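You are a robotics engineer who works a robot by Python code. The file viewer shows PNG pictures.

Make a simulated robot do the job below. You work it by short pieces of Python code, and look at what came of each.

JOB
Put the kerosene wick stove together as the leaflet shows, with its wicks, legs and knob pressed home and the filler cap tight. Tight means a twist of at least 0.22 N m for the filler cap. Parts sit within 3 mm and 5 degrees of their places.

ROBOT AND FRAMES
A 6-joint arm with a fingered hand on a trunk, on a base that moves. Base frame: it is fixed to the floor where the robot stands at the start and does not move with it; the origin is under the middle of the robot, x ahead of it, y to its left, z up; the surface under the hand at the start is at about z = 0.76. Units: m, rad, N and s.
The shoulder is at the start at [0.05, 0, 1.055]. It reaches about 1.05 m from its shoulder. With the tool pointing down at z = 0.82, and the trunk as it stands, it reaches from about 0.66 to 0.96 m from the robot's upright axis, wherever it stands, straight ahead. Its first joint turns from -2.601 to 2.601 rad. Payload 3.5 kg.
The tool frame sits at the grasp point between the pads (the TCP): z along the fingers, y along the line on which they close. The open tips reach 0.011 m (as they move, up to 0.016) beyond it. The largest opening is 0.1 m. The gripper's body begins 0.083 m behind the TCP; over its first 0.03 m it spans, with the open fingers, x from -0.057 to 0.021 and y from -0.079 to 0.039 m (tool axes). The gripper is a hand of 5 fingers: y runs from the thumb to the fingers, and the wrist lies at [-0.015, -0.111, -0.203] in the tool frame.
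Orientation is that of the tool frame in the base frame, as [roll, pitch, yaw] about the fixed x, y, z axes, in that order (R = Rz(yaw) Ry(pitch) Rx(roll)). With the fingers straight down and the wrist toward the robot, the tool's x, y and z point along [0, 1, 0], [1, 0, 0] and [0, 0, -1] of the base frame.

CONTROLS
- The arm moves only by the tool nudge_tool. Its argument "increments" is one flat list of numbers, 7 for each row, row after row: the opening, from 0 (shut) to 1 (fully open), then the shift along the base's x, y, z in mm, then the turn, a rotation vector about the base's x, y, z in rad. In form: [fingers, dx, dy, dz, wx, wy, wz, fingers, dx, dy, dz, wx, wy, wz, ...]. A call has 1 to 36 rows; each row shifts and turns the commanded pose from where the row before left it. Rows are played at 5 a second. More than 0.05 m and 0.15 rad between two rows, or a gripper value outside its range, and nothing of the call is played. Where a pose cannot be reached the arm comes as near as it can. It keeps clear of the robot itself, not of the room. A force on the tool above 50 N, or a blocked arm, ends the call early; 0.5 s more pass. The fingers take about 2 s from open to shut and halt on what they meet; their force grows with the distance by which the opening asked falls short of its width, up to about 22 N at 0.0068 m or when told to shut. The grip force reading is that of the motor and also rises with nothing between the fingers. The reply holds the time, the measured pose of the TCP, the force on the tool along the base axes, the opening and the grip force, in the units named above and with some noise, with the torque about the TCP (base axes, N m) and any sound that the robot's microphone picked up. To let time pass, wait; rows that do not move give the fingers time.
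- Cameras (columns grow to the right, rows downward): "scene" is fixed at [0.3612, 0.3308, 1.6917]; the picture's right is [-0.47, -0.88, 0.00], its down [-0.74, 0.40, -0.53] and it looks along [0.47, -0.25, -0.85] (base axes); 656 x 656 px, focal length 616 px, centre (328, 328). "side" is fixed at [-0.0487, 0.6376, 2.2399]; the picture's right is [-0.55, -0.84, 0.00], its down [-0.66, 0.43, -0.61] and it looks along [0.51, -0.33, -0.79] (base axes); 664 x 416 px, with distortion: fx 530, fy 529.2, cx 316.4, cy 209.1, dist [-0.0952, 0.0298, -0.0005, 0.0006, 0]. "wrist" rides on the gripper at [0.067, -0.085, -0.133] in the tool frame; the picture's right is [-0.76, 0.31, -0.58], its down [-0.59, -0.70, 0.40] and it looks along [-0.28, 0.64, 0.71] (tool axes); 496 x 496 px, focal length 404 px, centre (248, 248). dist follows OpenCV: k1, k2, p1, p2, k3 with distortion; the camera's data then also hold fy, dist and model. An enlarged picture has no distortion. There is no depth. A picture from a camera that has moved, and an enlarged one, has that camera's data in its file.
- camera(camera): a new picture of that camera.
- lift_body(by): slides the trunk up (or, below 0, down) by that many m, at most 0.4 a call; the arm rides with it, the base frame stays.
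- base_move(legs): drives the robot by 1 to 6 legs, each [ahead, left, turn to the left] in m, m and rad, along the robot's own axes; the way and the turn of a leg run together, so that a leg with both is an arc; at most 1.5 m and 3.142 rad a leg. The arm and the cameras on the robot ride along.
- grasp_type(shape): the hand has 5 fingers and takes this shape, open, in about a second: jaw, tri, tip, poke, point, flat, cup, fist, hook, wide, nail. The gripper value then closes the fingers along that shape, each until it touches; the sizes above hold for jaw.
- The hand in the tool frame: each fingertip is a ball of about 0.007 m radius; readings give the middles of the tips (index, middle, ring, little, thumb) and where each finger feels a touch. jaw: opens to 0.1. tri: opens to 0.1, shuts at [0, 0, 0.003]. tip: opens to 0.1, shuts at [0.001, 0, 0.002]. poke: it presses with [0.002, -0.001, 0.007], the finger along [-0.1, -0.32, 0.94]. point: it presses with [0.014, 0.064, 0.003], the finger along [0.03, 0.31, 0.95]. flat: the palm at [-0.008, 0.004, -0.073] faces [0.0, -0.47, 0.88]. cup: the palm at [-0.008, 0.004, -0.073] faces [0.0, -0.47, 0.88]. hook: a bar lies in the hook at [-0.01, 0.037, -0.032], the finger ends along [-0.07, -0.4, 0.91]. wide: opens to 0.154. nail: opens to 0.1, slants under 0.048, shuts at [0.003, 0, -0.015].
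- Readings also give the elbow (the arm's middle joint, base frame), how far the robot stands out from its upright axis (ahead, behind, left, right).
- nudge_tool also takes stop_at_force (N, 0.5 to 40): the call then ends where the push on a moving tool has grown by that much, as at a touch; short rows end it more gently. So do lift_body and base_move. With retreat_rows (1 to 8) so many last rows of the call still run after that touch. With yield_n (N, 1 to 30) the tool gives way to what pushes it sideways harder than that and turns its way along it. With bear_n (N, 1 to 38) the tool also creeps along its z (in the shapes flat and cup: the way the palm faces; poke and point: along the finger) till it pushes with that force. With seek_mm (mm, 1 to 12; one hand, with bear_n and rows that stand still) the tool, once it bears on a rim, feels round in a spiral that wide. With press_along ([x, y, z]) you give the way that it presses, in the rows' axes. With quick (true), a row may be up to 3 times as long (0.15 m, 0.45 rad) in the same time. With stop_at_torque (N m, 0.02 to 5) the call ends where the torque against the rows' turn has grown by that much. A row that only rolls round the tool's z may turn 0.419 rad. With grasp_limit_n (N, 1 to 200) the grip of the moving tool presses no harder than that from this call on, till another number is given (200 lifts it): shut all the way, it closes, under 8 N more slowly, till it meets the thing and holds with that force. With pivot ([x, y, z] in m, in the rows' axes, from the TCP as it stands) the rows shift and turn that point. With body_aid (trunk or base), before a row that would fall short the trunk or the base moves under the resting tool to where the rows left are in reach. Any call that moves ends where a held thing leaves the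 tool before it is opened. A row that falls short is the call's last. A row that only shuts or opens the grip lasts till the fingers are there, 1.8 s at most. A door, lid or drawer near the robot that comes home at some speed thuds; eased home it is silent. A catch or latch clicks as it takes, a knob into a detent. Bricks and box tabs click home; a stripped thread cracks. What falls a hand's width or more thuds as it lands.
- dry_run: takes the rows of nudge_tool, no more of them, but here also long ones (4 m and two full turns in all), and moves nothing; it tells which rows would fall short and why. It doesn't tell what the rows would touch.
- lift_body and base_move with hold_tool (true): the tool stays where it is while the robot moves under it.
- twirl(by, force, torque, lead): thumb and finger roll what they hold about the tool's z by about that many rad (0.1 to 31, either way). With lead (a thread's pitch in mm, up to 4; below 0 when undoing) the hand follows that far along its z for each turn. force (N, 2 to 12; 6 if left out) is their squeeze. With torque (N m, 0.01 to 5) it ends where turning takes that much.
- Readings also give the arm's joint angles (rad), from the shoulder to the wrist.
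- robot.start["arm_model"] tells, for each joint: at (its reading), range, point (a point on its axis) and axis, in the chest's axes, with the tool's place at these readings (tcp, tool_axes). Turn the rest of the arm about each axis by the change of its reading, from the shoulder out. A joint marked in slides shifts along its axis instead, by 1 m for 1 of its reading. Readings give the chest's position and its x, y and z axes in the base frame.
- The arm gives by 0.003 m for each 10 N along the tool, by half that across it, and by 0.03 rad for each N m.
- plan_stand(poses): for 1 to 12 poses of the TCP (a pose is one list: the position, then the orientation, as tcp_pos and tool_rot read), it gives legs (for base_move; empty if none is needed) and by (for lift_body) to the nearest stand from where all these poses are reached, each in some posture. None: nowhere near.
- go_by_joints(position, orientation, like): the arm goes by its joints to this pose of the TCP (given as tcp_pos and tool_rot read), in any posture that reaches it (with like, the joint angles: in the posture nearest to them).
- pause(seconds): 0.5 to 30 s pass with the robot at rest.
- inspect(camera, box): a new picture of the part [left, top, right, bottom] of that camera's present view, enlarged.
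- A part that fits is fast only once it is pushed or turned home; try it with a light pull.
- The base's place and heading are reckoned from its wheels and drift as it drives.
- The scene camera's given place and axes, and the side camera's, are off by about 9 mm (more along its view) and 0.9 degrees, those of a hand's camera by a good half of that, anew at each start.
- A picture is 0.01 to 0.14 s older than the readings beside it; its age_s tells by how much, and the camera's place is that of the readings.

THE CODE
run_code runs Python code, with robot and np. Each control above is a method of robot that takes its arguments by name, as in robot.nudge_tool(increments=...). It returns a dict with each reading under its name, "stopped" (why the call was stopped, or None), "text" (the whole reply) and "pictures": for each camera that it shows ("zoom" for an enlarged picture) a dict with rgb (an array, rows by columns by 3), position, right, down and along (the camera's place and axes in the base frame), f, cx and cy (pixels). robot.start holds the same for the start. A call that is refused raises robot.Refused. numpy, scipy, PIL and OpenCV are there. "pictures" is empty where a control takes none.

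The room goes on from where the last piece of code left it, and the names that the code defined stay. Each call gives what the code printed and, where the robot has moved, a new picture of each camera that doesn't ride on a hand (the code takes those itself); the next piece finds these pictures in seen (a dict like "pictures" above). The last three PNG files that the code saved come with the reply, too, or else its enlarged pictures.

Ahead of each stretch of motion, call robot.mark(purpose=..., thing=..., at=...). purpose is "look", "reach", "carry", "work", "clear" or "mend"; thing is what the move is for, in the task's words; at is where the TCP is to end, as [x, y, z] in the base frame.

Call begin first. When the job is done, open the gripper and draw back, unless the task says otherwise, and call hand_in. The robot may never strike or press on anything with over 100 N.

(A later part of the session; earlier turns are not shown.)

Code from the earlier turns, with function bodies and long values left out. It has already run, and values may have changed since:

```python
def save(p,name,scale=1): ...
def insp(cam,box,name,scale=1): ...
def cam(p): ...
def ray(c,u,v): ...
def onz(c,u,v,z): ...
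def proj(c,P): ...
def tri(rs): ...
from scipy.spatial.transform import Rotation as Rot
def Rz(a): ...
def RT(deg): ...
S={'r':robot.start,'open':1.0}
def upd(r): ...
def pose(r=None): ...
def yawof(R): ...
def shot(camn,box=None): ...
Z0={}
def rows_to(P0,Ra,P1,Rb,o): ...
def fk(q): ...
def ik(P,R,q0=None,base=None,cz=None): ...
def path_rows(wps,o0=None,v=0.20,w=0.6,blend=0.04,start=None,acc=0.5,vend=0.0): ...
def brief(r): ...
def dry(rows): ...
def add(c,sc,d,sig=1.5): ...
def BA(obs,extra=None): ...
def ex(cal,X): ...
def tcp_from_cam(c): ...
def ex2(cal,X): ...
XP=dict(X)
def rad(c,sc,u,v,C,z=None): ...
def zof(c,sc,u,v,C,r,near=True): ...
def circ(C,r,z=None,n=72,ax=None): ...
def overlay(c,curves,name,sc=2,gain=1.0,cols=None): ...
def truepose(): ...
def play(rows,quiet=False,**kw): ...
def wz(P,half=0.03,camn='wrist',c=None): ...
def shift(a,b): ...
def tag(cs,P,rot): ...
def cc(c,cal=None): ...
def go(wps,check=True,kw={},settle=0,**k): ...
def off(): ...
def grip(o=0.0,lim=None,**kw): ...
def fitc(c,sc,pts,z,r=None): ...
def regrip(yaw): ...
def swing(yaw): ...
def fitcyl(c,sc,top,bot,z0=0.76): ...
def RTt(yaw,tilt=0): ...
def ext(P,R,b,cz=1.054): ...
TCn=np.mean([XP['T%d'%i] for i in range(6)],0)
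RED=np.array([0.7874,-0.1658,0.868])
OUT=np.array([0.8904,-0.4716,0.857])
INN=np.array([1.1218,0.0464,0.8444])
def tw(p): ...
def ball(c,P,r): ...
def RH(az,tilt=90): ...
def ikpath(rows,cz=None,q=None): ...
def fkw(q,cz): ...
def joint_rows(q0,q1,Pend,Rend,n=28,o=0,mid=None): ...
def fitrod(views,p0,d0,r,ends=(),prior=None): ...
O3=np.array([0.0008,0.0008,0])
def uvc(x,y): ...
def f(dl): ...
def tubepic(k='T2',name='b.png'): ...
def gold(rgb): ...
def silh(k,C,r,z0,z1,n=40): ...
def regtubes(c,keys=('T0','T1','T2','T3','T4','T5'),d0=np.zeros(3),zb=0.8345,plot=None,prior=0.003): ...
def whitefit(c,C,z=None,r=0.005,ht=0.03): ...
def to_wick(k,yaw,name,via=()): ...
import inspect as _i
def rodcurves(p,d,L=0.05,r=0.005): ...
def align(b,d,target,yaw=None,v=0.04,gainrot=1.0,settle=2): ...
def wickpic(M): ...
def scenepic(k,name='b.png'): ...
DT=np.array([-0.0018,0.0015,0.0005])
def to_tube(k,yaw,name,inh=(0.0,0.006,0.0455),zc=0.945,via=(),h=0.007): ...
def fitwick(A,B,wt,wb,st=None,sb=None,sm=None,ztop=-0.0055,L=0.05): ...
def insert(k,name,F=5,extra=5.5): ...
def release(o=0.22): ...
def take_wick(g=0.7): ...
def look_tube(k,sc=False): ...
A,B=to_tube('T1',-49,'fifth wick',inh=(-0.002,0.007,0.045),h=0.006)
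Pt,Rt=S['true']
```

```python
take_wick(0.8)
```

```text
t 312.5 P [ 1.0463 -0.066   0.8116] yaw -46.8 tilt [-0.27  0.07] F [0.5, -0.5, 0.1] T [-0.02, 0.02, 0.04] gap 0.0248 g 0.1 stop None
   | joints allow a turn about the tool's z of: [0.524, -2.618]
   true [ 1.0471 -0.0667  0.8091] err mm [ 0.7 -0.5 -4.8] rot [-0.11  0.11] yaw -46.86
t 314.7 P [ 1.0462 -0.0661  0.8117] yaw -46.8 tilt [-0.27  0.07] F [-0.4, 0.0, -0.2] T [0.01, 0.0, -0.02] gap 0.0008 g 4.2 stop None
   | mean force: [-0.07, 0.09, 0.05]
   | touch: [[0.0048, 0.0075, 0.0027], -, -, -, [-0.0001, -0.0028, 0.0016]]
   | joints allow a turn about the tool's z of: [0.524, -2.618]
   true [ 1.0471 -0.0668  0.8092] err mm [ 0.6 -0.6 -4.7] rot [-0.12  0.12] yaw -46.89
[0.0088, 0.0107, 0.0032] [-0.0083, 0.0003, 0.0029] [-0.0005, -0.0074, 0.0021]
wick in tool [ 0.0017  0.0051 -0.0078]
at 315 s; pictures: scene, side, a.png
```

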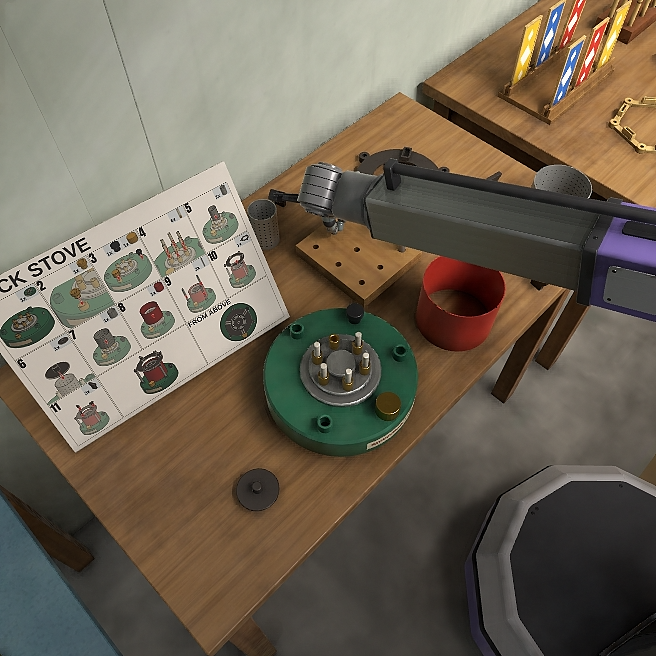

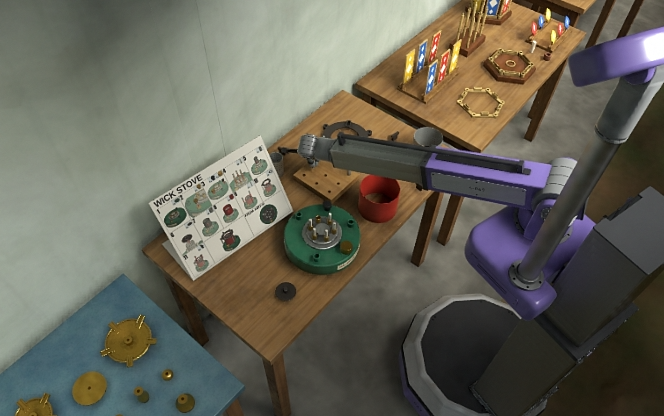

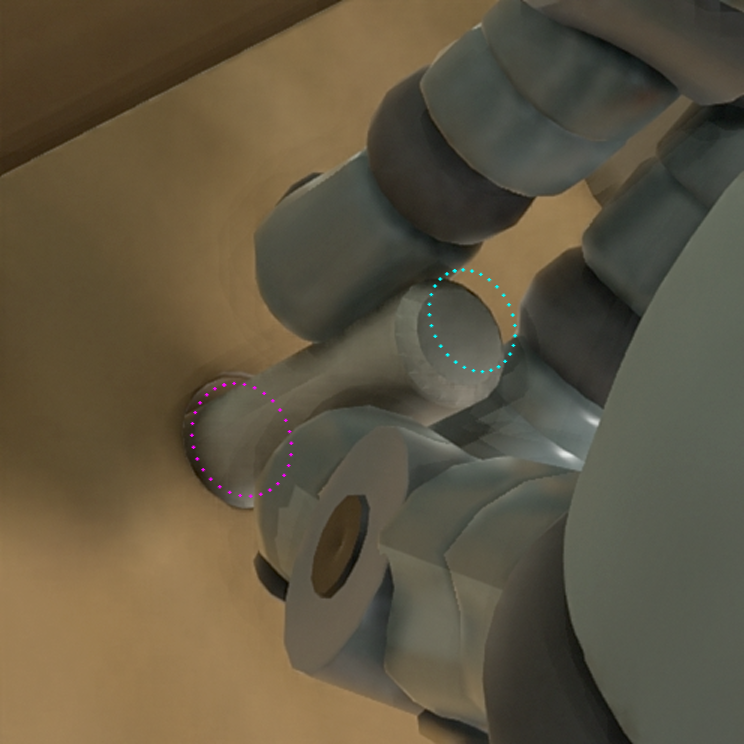

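```python
def play(rows,quiet=False,**kw):
    rows=[[float(x) for x in r] for r in rows]; moved=any(abs(x)>0 for r in rows for x in r[1:])
    for i in range(0,len(rows),36):
        ch=rows[i:i+36]
        r=upd(robot.nudge_tool(increments=[x for rr in ch for x in rr],**kw))
        S['open']=ch[-1][0]
        P,R=S['cmd']
        for x in ch:
            P=P+np.array(x[1:4])/1000;R=Rot.from_rotvec(x[4:7]).as_matrix()@R
        S['cmd']=(P,R)
        if r['stopped']: break
    Pt,Rt=truepose(); Pm=(Pt+pose(r)[0])/2; S['true']=(Pt,Rt); S['mean']=Pm
    e=Pm-S['cmd'][0]
    if r['stopped'] or any(k in kw for k in('bear_n','yield_n','pivot')): S['cmd']=(Pm,Rt)
    elif moved and np.linalg.norm(r['ft_force'])<3: S['cmd']=(S['cmd'][0]+0.3*e,S['cmd'][1])
    if not quiet:
        brief(r); print('   cam',Pt,'mean-cmd mm',(e*1000).round(1),'rot',np.degrees(Rot.from_matrix(Rt@RT(yawof(Rt)).T).as_rotvec()[:2]).round(2),'yaw %.2f'%yawof(Rt))
    return r
S['cmd']=(S['cmd'][0]+[0.001,-0.0003,-0.0025],S['cmd'][1])
A,B=to_tube('T0',-15,'sixth wick',inh=(-0.001,0.006,0.045),h=0.006)
```

```text
t 318.4 P [0.7975 0.0773 0.9103] yaw -15.0 tilt [-0.27 -0.14] F [-0.2, 0.2, -0.4] T [0.01, 0.03, -0.01] gap 0.0021 g 5.9 stop None
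   | mean force: [0.5, 0.12, -0.44]
   | touch: [[0.0059, 0.0063, 0.0028], -, -, -, [-0.0002, -0.0023, 0.0034]]
   | joints allow a turn about the tool's z of: [1.571, -3.491]
   cam [0.7977 0.0761 0.9114] mean-cmd mm [-0.9  0.8  1.5] rot [-0.34 -0.23] yaw -14.94
[0.0107, 0.0092, 0.0028] [-0.0083, 0.0003, 0.0029] [0.0004, -0.0086, 0.0029]
reg [-0.0008  0.0017  0.0014] [0.0001 0.0001 0.0002] 192 1.0745606237557825
at 318 s; pictures: scene, side, a.png
```

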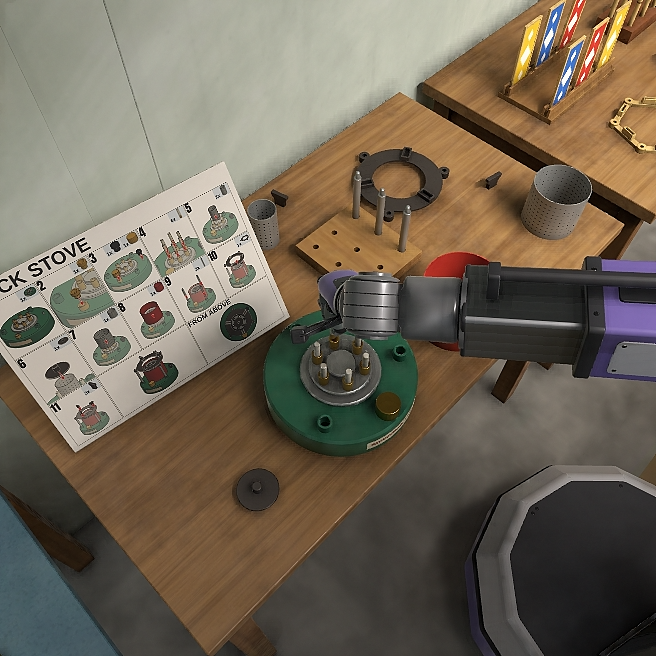

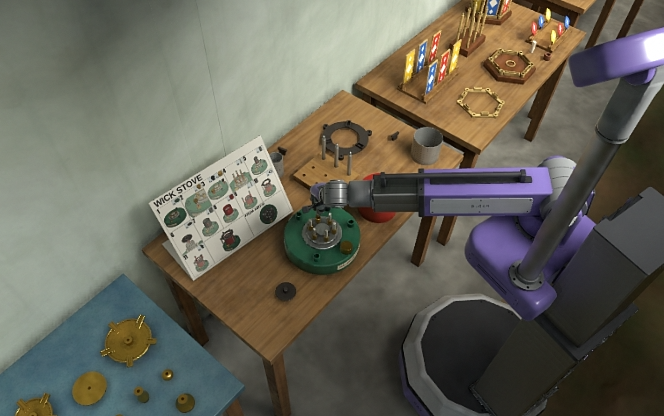

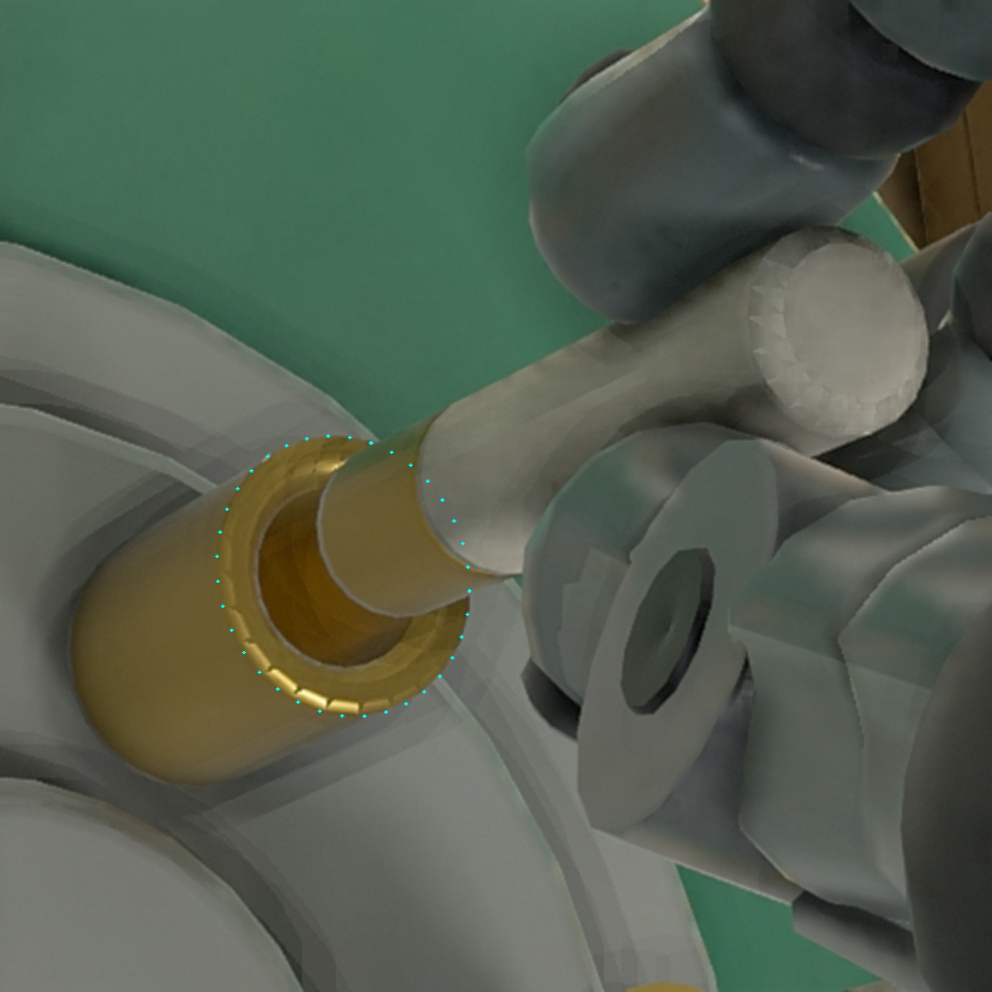

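```python
S['M']=onz(cc(A),344/2,576/2,S['M'][2])
fitwick(A,B,(853,318),(395,535),ztop=-0.0062)
if np.linalg.norm(S['eb'][:2])<2: r=insert('T0','sixth wick')
```

```text
top in tool [ 0.0019  0.0036 -0.0062] bot in tool [0.0008 0.007  0.0437] L 0.05000000000000005 lean [ 3.7 -2.6] res 6.695624560778664e-14
end-mouth mm [-0.0349  1.1921  8.4985] top-mouth [-3.2478  3.4523 58.3439]
t 321.6 P [0.8013 0.074  0.8771] yaw -15.0 tilt [-0.27 -0.14] F [1.7, -0.7, 2.7] T [-0.01, -0.01, 0.03] gap 0.0 g 7.1 stop None
   | touch: [[0.0059, 0.0064, 0.0033], -, -, -, [-0.0003, -0.0028, 0.0019]]
   | joints allow a turn about the tool's z of: [1.745, -3.665]
   | heard: snap
   cam [0.8014 0.0727 0.8768] mean-cmd mm [0.5 0.2 2.2] rot [-0.25 -0.19] yaw -14.97
[0.0088, 0.0099, 0.0028] [-0.0091, -0.0009, 0.0027] [0.0008, -0.0076, 0.0021]
at 322 s; pictures: scene, side, a.png
```

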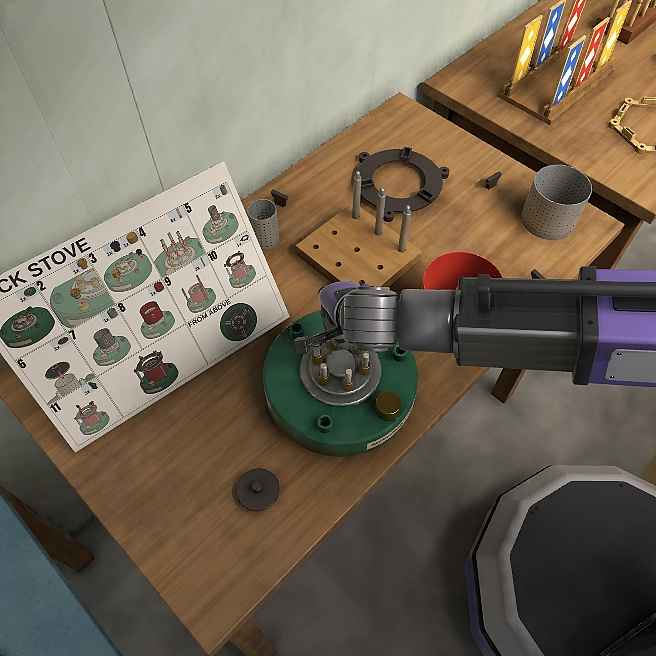

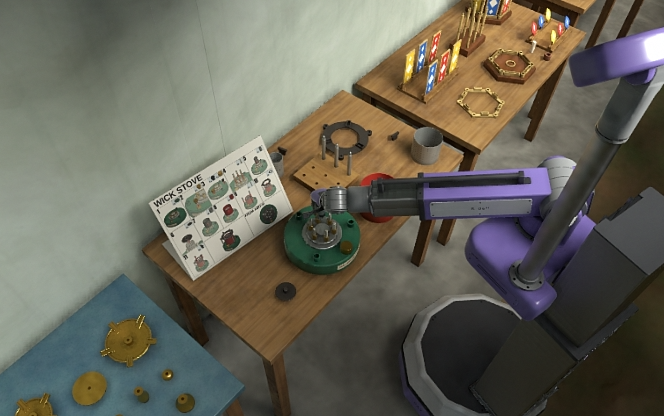

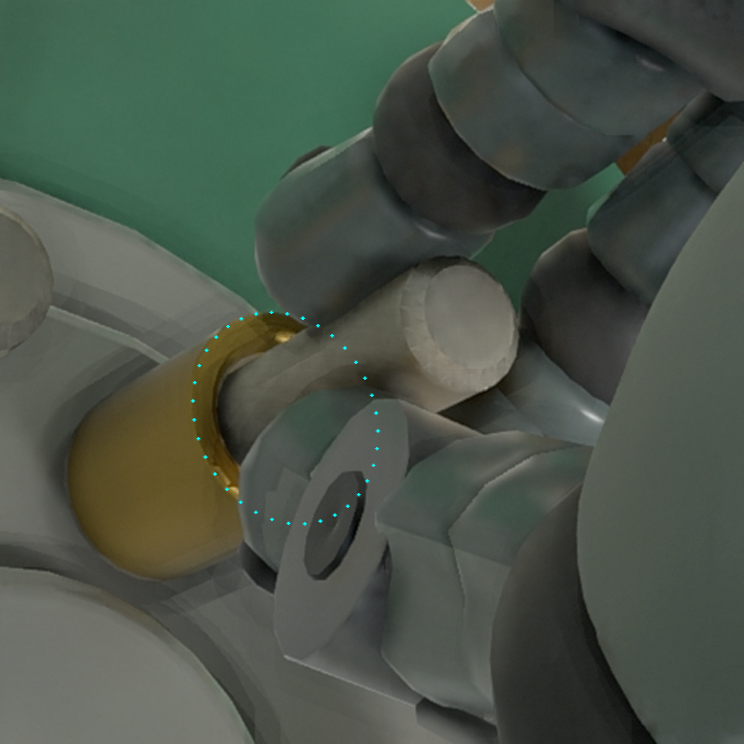

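```python
c=shot('scene',[145,180,255,290]); overlay(c,[],'a.png',sc=1.5,gain=1.0)
c=shot('scene',[30,290,185,445]); overlay(c,[],'b.png',sc=1.5,gain=1.0)
print(INN,OUT,RED,TCn,O3)
c=wz(np.r_[INN[:2],0.80],0.05,'scene'); overlay(c,[circ(np.r_[INN[:2],0.8444],0.0268,n=40),circ(np.r_[INN[:2],0.76],0.0268,n=40)],'c.png',sc=1.5,gain=1.2)
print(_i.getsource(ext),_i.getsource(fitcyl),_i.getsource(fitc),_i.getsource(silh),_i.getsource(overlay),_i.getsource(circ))
```

```text
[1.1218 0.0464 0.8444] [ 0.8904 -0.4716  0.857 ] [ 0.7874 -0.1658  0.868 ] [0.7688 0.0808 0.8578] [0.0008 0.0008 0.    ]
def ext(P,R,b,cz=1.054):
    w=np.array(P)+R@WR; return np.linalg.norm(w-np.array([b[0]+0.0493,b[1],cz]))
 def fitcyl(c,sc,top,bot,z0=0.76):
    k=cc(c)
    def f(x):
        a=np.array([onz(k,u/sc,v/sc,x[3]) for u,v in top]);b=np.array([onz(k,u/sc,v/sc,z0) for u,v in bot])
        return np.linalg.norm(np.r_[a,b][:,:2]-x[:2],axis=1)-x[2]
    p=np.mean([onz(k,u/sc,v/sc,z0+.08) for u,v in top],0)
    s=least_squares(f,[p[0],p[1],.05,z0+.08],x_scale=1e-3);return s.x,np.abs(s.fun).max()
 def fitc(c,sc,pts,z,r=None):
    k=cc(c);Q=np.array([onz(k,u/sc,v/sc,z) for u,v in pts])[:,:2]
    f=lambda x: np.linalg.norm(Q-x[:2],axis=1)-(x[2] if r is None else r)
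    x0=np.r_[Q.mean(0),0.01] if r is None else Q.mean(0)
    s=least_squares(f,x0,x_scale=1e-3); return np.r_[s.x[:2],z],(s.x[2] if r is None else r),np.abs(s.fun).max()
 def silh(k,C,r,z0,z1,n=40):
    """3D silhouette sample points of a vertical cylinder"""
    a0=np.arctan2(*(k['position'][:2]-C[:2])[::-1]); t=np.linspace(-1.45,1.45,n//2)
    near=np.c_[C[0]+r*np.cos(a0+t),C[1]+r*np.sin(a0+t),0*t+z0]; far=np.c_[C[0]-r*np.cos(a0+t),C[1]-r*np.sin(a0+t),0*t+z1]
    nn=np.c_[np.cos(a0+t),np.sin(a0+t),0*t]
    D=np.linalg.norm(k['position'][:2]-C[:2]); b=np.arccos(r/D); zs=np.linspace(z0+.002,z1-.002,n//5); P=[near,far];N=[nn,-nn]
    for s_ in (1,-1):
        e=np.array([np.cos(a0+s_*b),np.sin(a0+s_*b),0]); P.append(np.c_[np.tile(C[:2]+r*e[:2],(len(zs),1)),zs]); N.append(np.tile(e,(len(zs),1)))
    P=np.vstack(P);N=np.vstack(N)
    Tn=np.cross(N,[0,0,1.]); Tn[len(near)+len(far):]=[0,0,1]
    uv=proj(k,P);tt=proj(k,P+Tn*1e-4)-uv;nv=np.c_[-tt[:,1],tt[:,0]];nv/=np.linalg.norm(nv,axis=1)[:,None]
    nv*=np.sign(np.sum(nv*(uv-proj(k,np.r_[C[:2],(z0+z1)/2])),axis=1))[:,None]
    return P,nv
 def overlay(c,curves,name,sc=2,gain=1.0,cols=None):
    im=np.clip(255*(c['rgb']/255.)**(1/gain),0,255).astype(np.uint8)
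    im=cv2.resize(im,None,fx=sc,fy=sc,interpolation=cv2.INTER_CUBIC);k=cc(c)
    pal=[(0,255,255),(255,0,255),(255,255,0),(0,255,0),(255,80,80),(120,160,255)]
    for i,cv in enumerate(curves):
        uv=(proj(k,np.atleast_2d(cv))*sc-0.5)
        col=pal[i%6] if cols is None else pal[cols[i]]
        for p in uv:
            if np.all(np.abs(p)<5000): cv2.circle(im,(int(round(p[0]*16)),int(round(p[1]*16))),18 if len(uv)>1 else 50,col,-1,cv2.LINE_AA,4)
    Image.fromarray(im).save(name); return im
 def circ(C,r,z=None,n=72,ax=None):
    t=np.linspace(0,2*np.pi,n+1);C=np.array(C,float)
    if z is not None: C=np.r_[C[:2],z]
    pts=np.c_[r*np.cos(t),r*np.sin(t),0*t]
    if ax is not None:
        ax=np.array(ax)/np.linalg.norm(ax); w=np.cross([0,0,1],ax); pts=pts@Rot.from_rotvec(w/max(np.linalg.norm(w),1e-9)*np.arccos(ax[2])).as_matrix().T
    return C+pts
at 322 s; pictures: a.png, b.png, c.png
```

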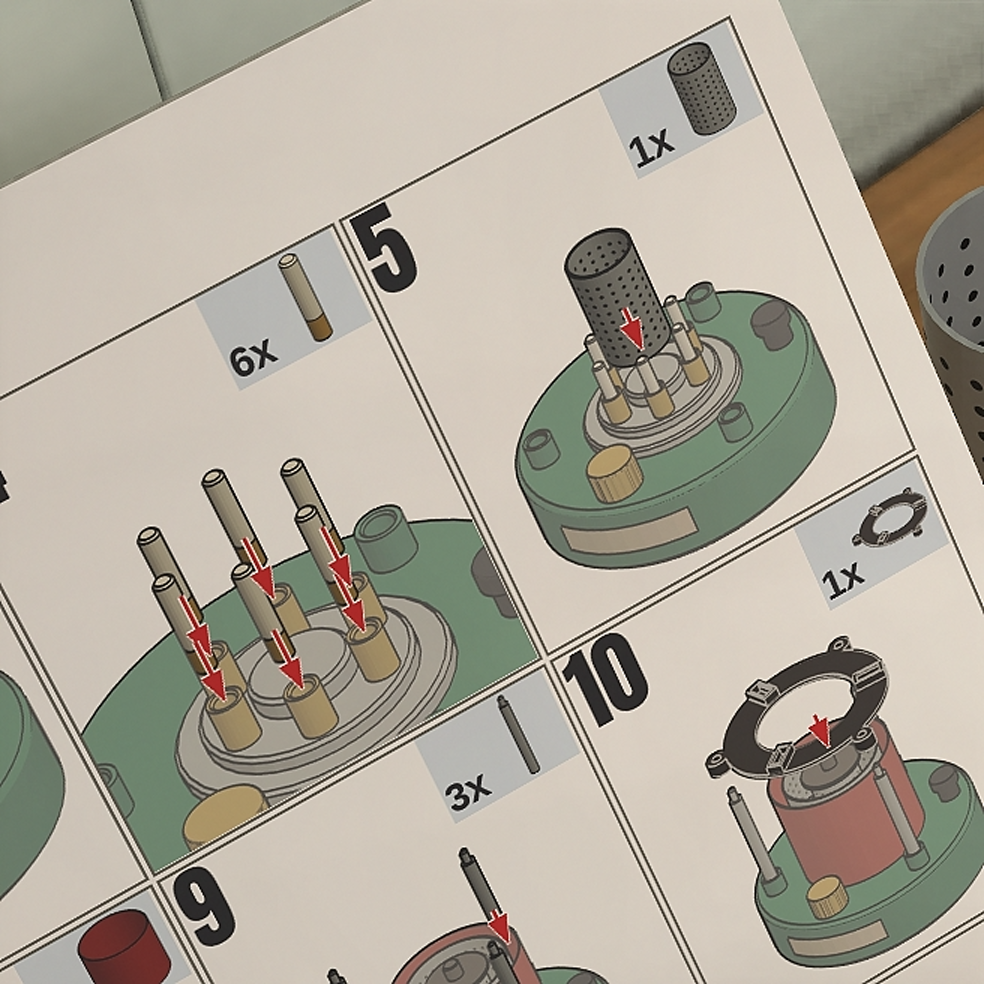

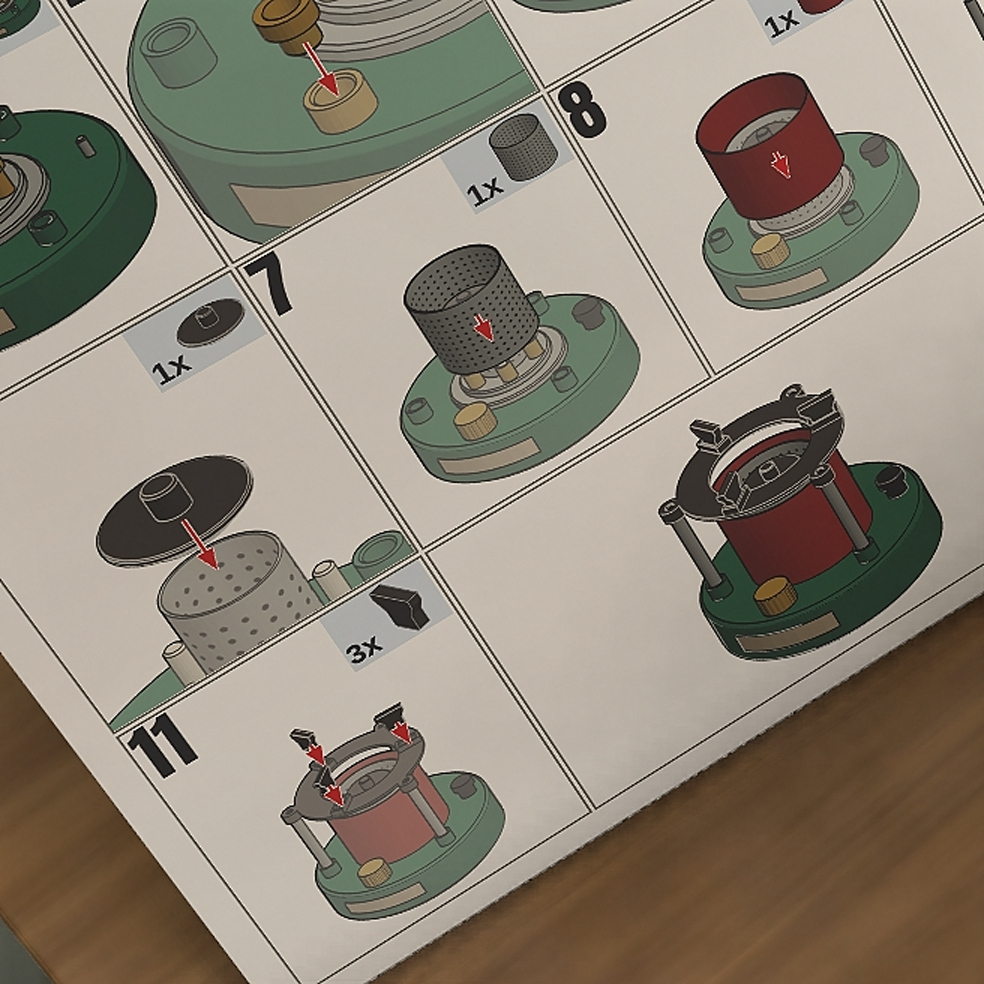

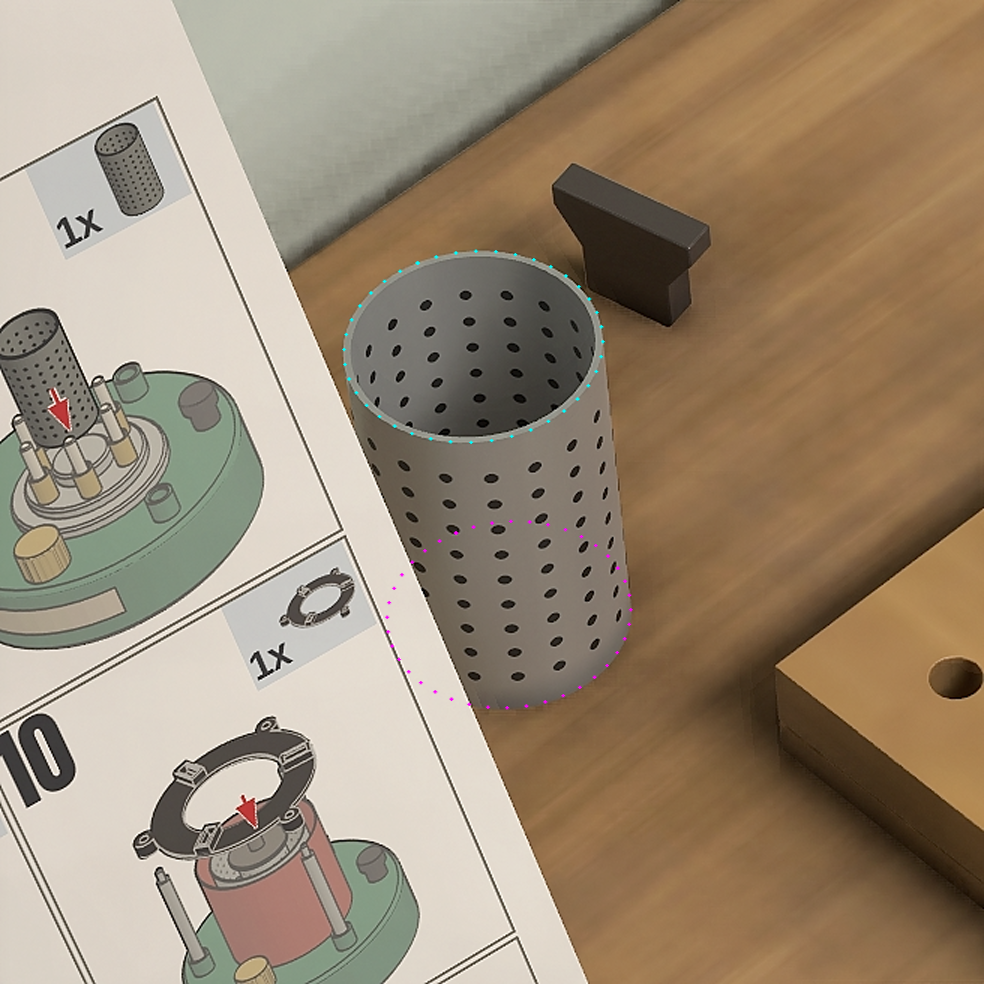

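```python
robot.mark(purpose='clear',thing='sixth wick',at=[0.801,0.073,0.93])
release(0.2)
P0=S['cmd'][0]; T=np.r_[INN[:2],0.832]
robot.mark(purpose='reach',thing='inner sleeve',at=[float(x) for x in T])
r=go([(np.r_[P0[:2],0.94],None,0.24),(np.r_[T[:2],0.88+0.155],30,0.78)],v=0.22,blend=0.035)
print(r['text'])
```

```text
t 326.2 P [1.1227 0.0474 1.0355] yaw 30.0 tilt [-0.24 -0.04] F [0.4, 0.5, 0.4] T [0.04, 0.03, 0.0] gap 0.0751 g 0.1 stop None
   | joints allow a turn about the tool's z of: [0.873, -0.524]
   cam [1.1208 0.0462 1.0371] mean-cmd mm [-0.1  0.4  1.3] rot [-0.2  -0.06] yaw 29.95
clock: 326.2
tcp_pos: [1.1227, 0.0474, 1.0355]
tool_rot: [-3.14, 0.004, 2.094]
ft_force: [0.4, 0.5, 0.4]
wrist_torque: [0.04, 0.03, 0.0]
finger_gap: 0.0751
grasp_force: 0.1
shape: tri
fingertips: [[0.0089, 0.0449, 0.0031], [-0.0086, 0.0451, 0.0046], [-0.0236, -0.0172, -0.041], [-0.0324, -0.0162, -0.049], [-0.0003, -0.0459, 0.0031]]
joint angles: [-0.428, 1.613, 0.0, 0.307, 0.068, -0.97, -0.117]
elbow: [0.9404, -0.0605, 1.236]
joints allow a turn about the tool's z of: [0.873, -0.524]
trunk travel left (down, up): [-0.702, 0.008]
robot x, y, heading: [0.2663, -0.3479, 0.003]
stands out: [0.924, 0.332, 0.436, 0.31]
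chest position: [0.2673, -0.3471, 1.2074]
chest axes: [[1.0, 0.0004, -0.0011], [-0.0004, 1.0, -0.0015], [0.0011, 0.0015, 1.0]]
at 326 s; pictures: scene, side
```

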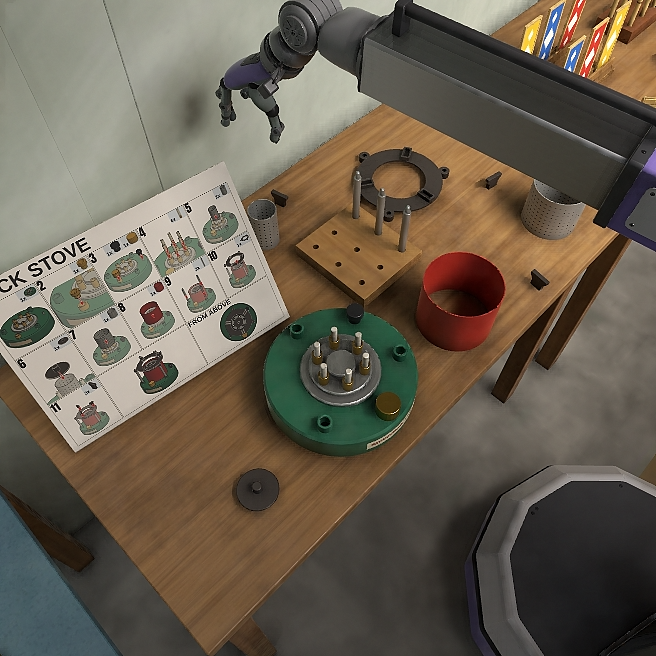

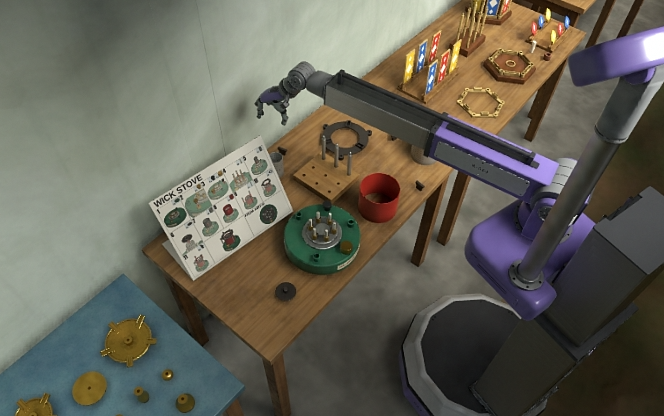

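```python
c=wz(TCn+[0,0,0.0],0.06,'scene'); Z0['wicks']=c
overlay(c,[circ(XP['T%d'%i],.004,z=0.8865,n=16) for i in range(6)]+[circ(TCn,.025,z=0.837,n=60)],'a.png',sc=1.5,gain=1.1,cols=[1]*6+[0])
c=shot('wrist'); overlay(c,[circ(INN,0.0268,n=40)],'b.png',sc=2,gain=1.2)
```

```text
at 326 s; pictures: a.png, b.png
```

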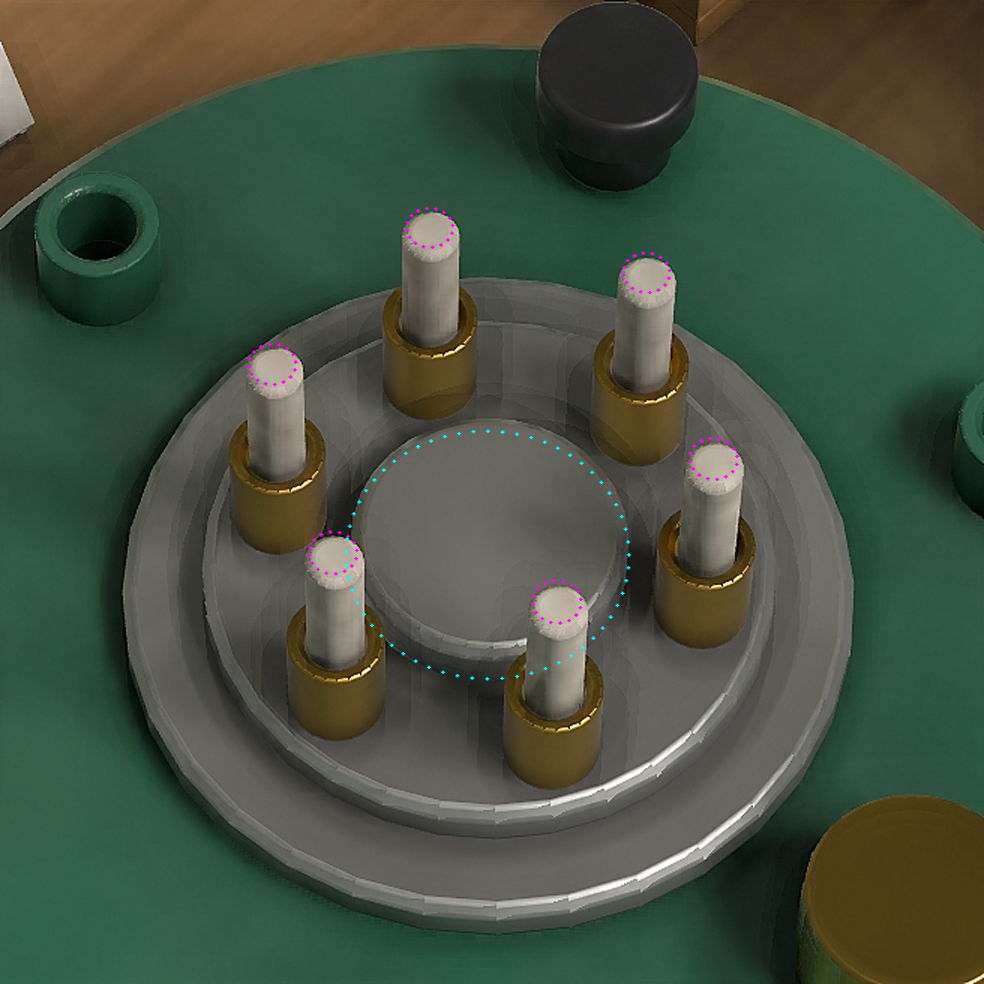

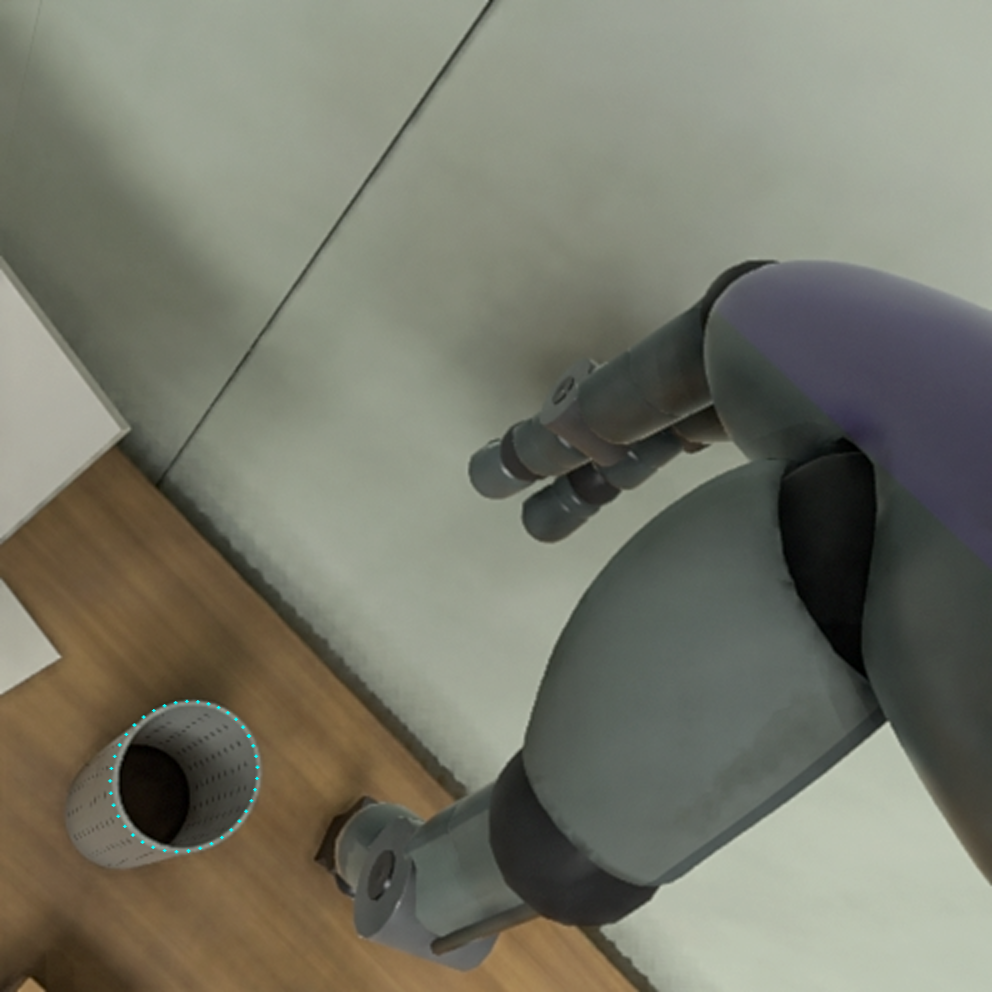

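```python
k=cc(c); W1,W2=onz(k,160/2,487/2,0.76),onz(k,470/2,795/2,0.76); print(W1,W2, onz(k,61/2,657/2,0.762))
nW=np.cross(W2-W1,[0,0,1]);nW/=np.linalg.norm(nW); dW=abs((INN-W1)@nW); print('wall dist',dW)
def resync():
    Pt,Rt=truepose(); S['true']=(Pt,Rt); S['cmd']=((Pt+pose(S['r'])[0])/2,Rt)
if dW>0.085:
    r=upd(robot.lift_body(by=-0.155)); brief(r); resync()
    A=wz(INN+[0,0,-0.02],0.06); overlay(A,[circ(INN,0.0268,n=60),circ(INN,0.0268,z=.76,n=60)],'a.png',sc=2,gain=1.2)
```

```text
[1.2043 0.1803 0.76  ] [ 1.2778 -0.0516  0.76  ] [1.1241 0.1186 0.762 ]
wall dist 0.1191234262971337
t 328.6 P [1.1202 0.0477 0.881 ] yaw 29.9 tilt [-0.13 -0.12] F [0.1, 1.2, 0.2] T [-0.03, 0.0, 0.04] gap 0.0775 g 0.0 stop None
at 329 s; pictures: scene, side, a.png
```

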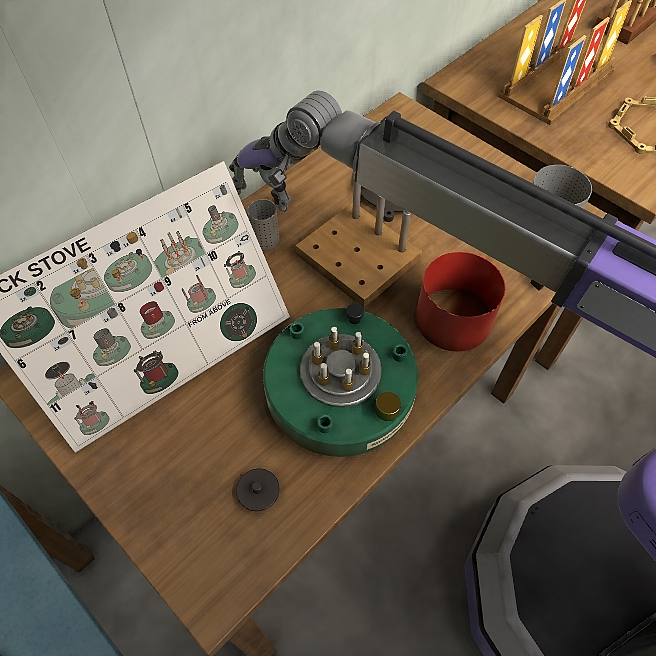

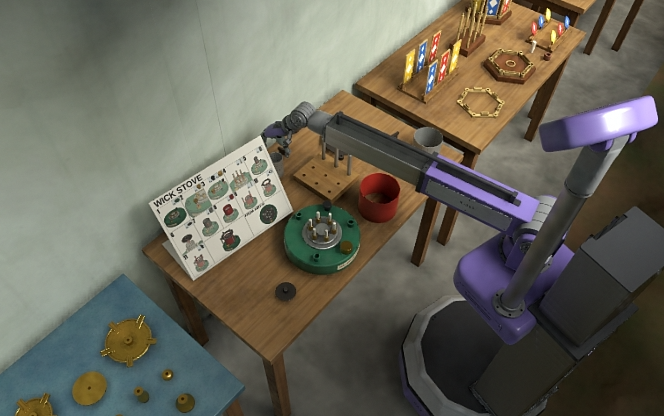

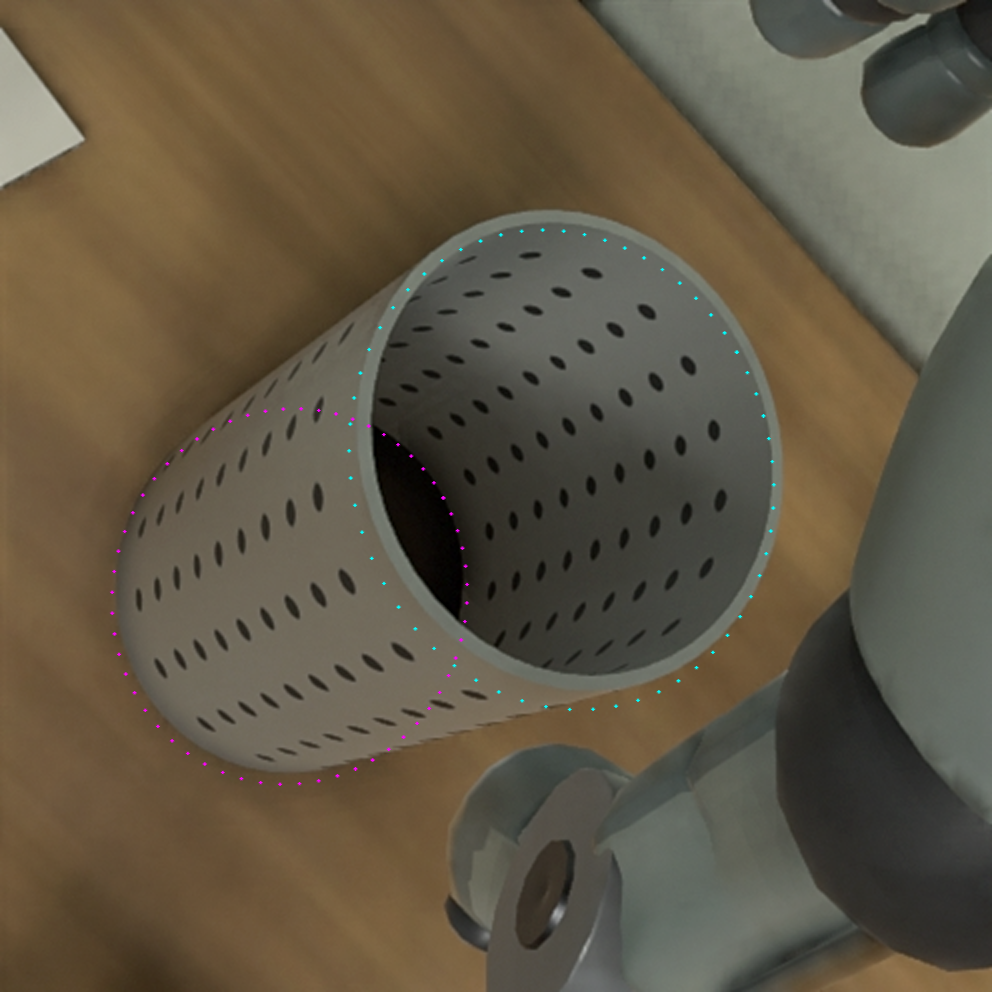

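```python
x,e=fitcyl(A,2,[(550,209),(783,467),(597,689),(357,433),(700,280),(440,247),(430,618),(730,617)],[(116,592),(283,772),(160,715),(135,512)]); print(x,e)
C=np.r_[x[:2],x[3]]; Pt,Rt=S['true']; print('in tool',Rt.T@(C-Pt))
T=C+[0,0,-0.012]; dl=T-Pt
go([(S['cmd'][0]+dl,30,0.74)],v=0.1)
r=play([[0.4,0,0,0,0,0,0]]*3,grasp_limit_n=10); print(r['fingertips'])
Pt,Rt=S['true']; print('in tool',Rt.T@(C-Pt))
A=wz(C+[0,0,-0.03],0.06); overlay(A,[circ(C,x[2],n=60),circ(C,x[2],z=.76,n=60)],'a.png',sc=2,gain=1.2)
```

```text
[1.1231 0.0478 0.0269 0.8455] 0.0005757698140229361
in tool [-0.0005  0.0021  0.0369]
t 329.9 P [1.1226 0.0483 0.8307] yaw 29.9 tilt [-0.08 -0.09] F [-0.1, -0.3, 0.0] T [0.01, -0.02, -0.01] gap 0.0717 g 0.0 stop None
   | joints allow a turn about the tool's z of: [0.873, -0.524]
   cam [1.1222 0.047  0.8308] mean-cmd mm [-0.3 -0.3 -2. ] rot [-0.14 -0.08] yaw 29.85
t 331.5 P [1.123  0.0484 0.8304] yaw 29.9 tilt [-0.13 -0.12] F [-0.3, -0.5, -0.1] T [-0.02, 0.03, 0.01] gap 0.0471 g 9.5 stop None
   | mean force: [0.18, 0.18, 0.03]
   | touch: [[0.0073, 0.0244, 0.0038], [-0.0072, 0.0245, 0.004], -, -, [-0.0001, -0.03, 0.0028]]
   | joints allow a turn about the tool's z of: [0.873, -0.524]
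   cam [1.1226 0.0471 0.8306] mean-cmd mm [ 0.2 -0.2 -1.7] rot [-0.16 -0.07] yaw 29.84
[[0.0086, 0.0286, 0.0041], [-0.0079, 0.0291, 0.0044], [-0.0229, -0.0178, -0.0469], [-0.0309, -0.0165, -0.0572], [-0.0001, -0.035, 0.0026]]
in tool [ 0.0003  0.0008 -0.0149]
at 331 s; pictures: scene, side, a.png
```

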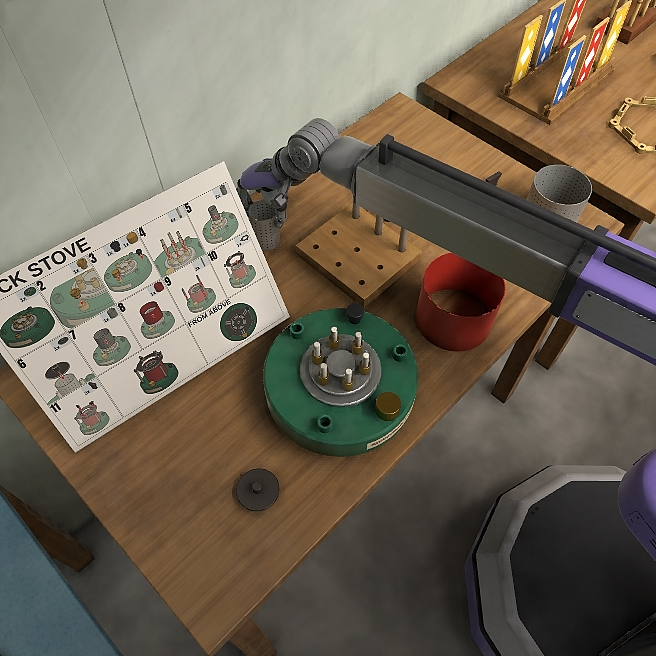

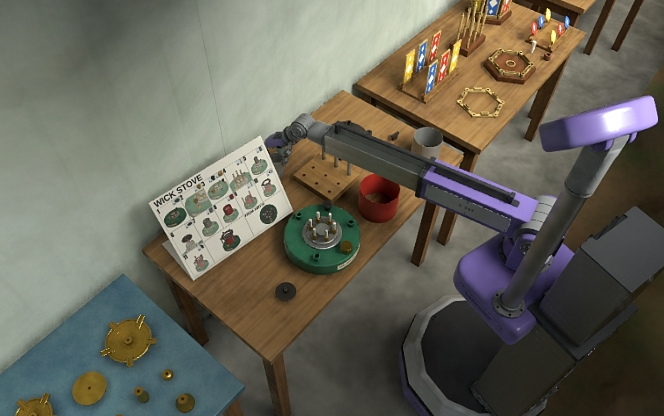

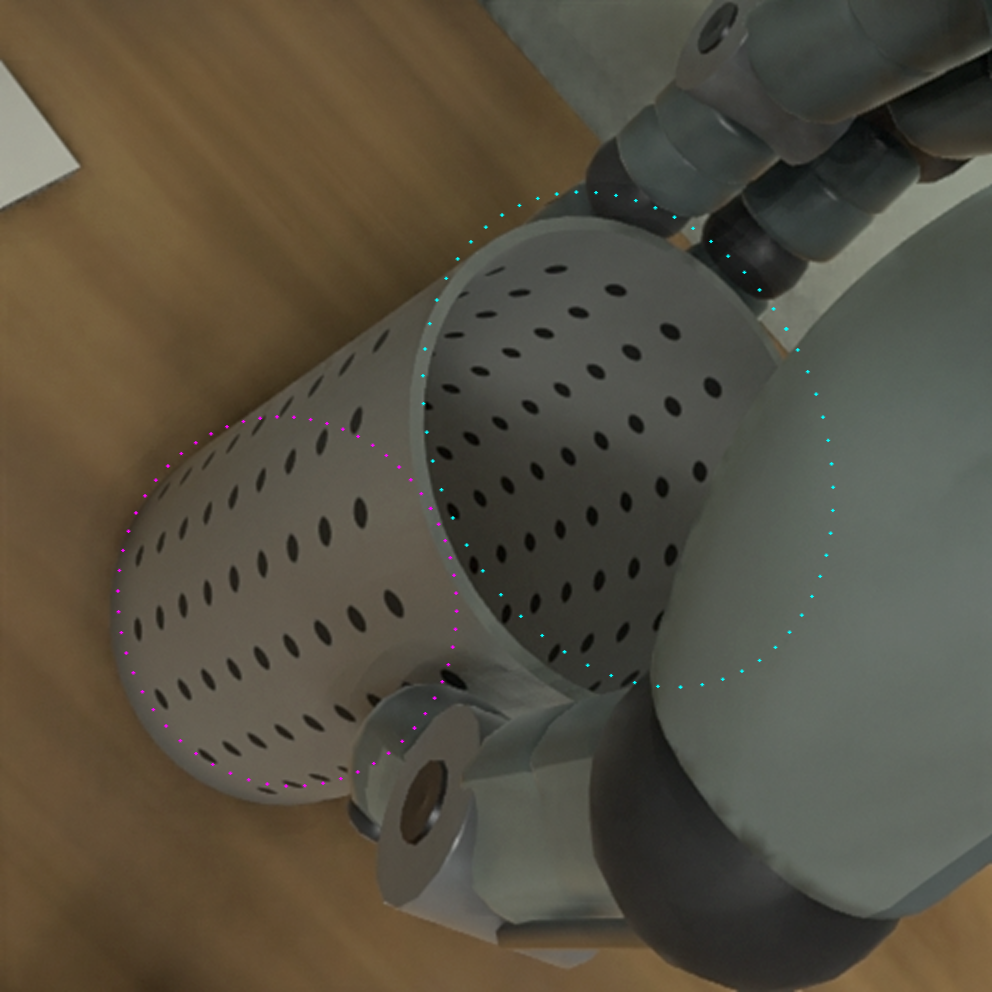

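```python
P0=S['cmd'][0]; R=RT(22); inh=np.array([0.0003,-0.0028,0.0705]); Cb=np.r_[(TCn+DT)[:2],0.893]; T=Cb-R@inh
robot.mark(purpose='carry',thing='inner sleeve',at=[float(T[0]),float(T[1]),0.908])
r=go([(np.r_[P0[:2],0.89],None,None),((1.01,0.02,0.985),None,None),(np.r_[T[:2],0.99],R,None),(T,R,None)],v=0.18,blend=0.04,settle=2); print(r['fingertips'])
Rg=wz(TCn+[0,0,0.025],0.075); d,sd,n,e=regtubes(Rg,zb=0.837,d0=DT); print('reg',d,sd,n,e); S['d']=d
Pt,Rt=S['true']; b=Pt+Rt@inh
overlay(Rg,[circ(b,0.0269,n=60),circ(b+[0,0,0.085],0.0269,n=60)]+[circ(XP['T%d'%i]+d,.004,z=0.8865+d[2],n=16) for i in range(6)],'a.png',sc=2,gain=1.3,cols=[0,0]+[1]*6)
B=wz(TCn+[0,0,0.04],0.06,'scene'); overlay(B,[circ(b-d,0.0269,n=60),circ(b-d+[0,0,0.085],0.0269,n=60)],'b.png',sc=1.5,gain=1.3)
```

```text
t 335.2 P [0.7727 0.0832 0.963 ] yaw 22.1 tilt [ 0.22 -0.07] F [-0.3, 0.3, -0.2] T [0.0, 0.02, -0.01] gap 0.0466 g 10.0 stop None
   | mean force: [0.27, 0.59, -0.73]
   | touch: [[0.0066, 0.0255, 0.0042], [-0.0065, 0.0246, 0.004], -, -, [-0.001, -0.03, 0.0026]]
   | joints allow a turn about the tool's z of: [1.396, -1.396]
   cam [0.7711 0.0843 0.9632] mean-cmd mm [ 2.2  0.7 -0.4] rot [ 0.39 -0.16] yaw 22.32
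[[0.0086, 0.0286, 0.0041], [-0.0079, 0.0291, 0.0044], [-0.0227, -0.0191, -0.0553], [-0.0317, -0.0167, -0.0633], [-0.0011, -0.0344, 0.0027]]
reg [-0.0016  0.0028 -0.0001] [0.0001 0.0001 0.0004] 140 0.8070421243651824
at 335 s; pictures: scene, side, a.png, b.png
```

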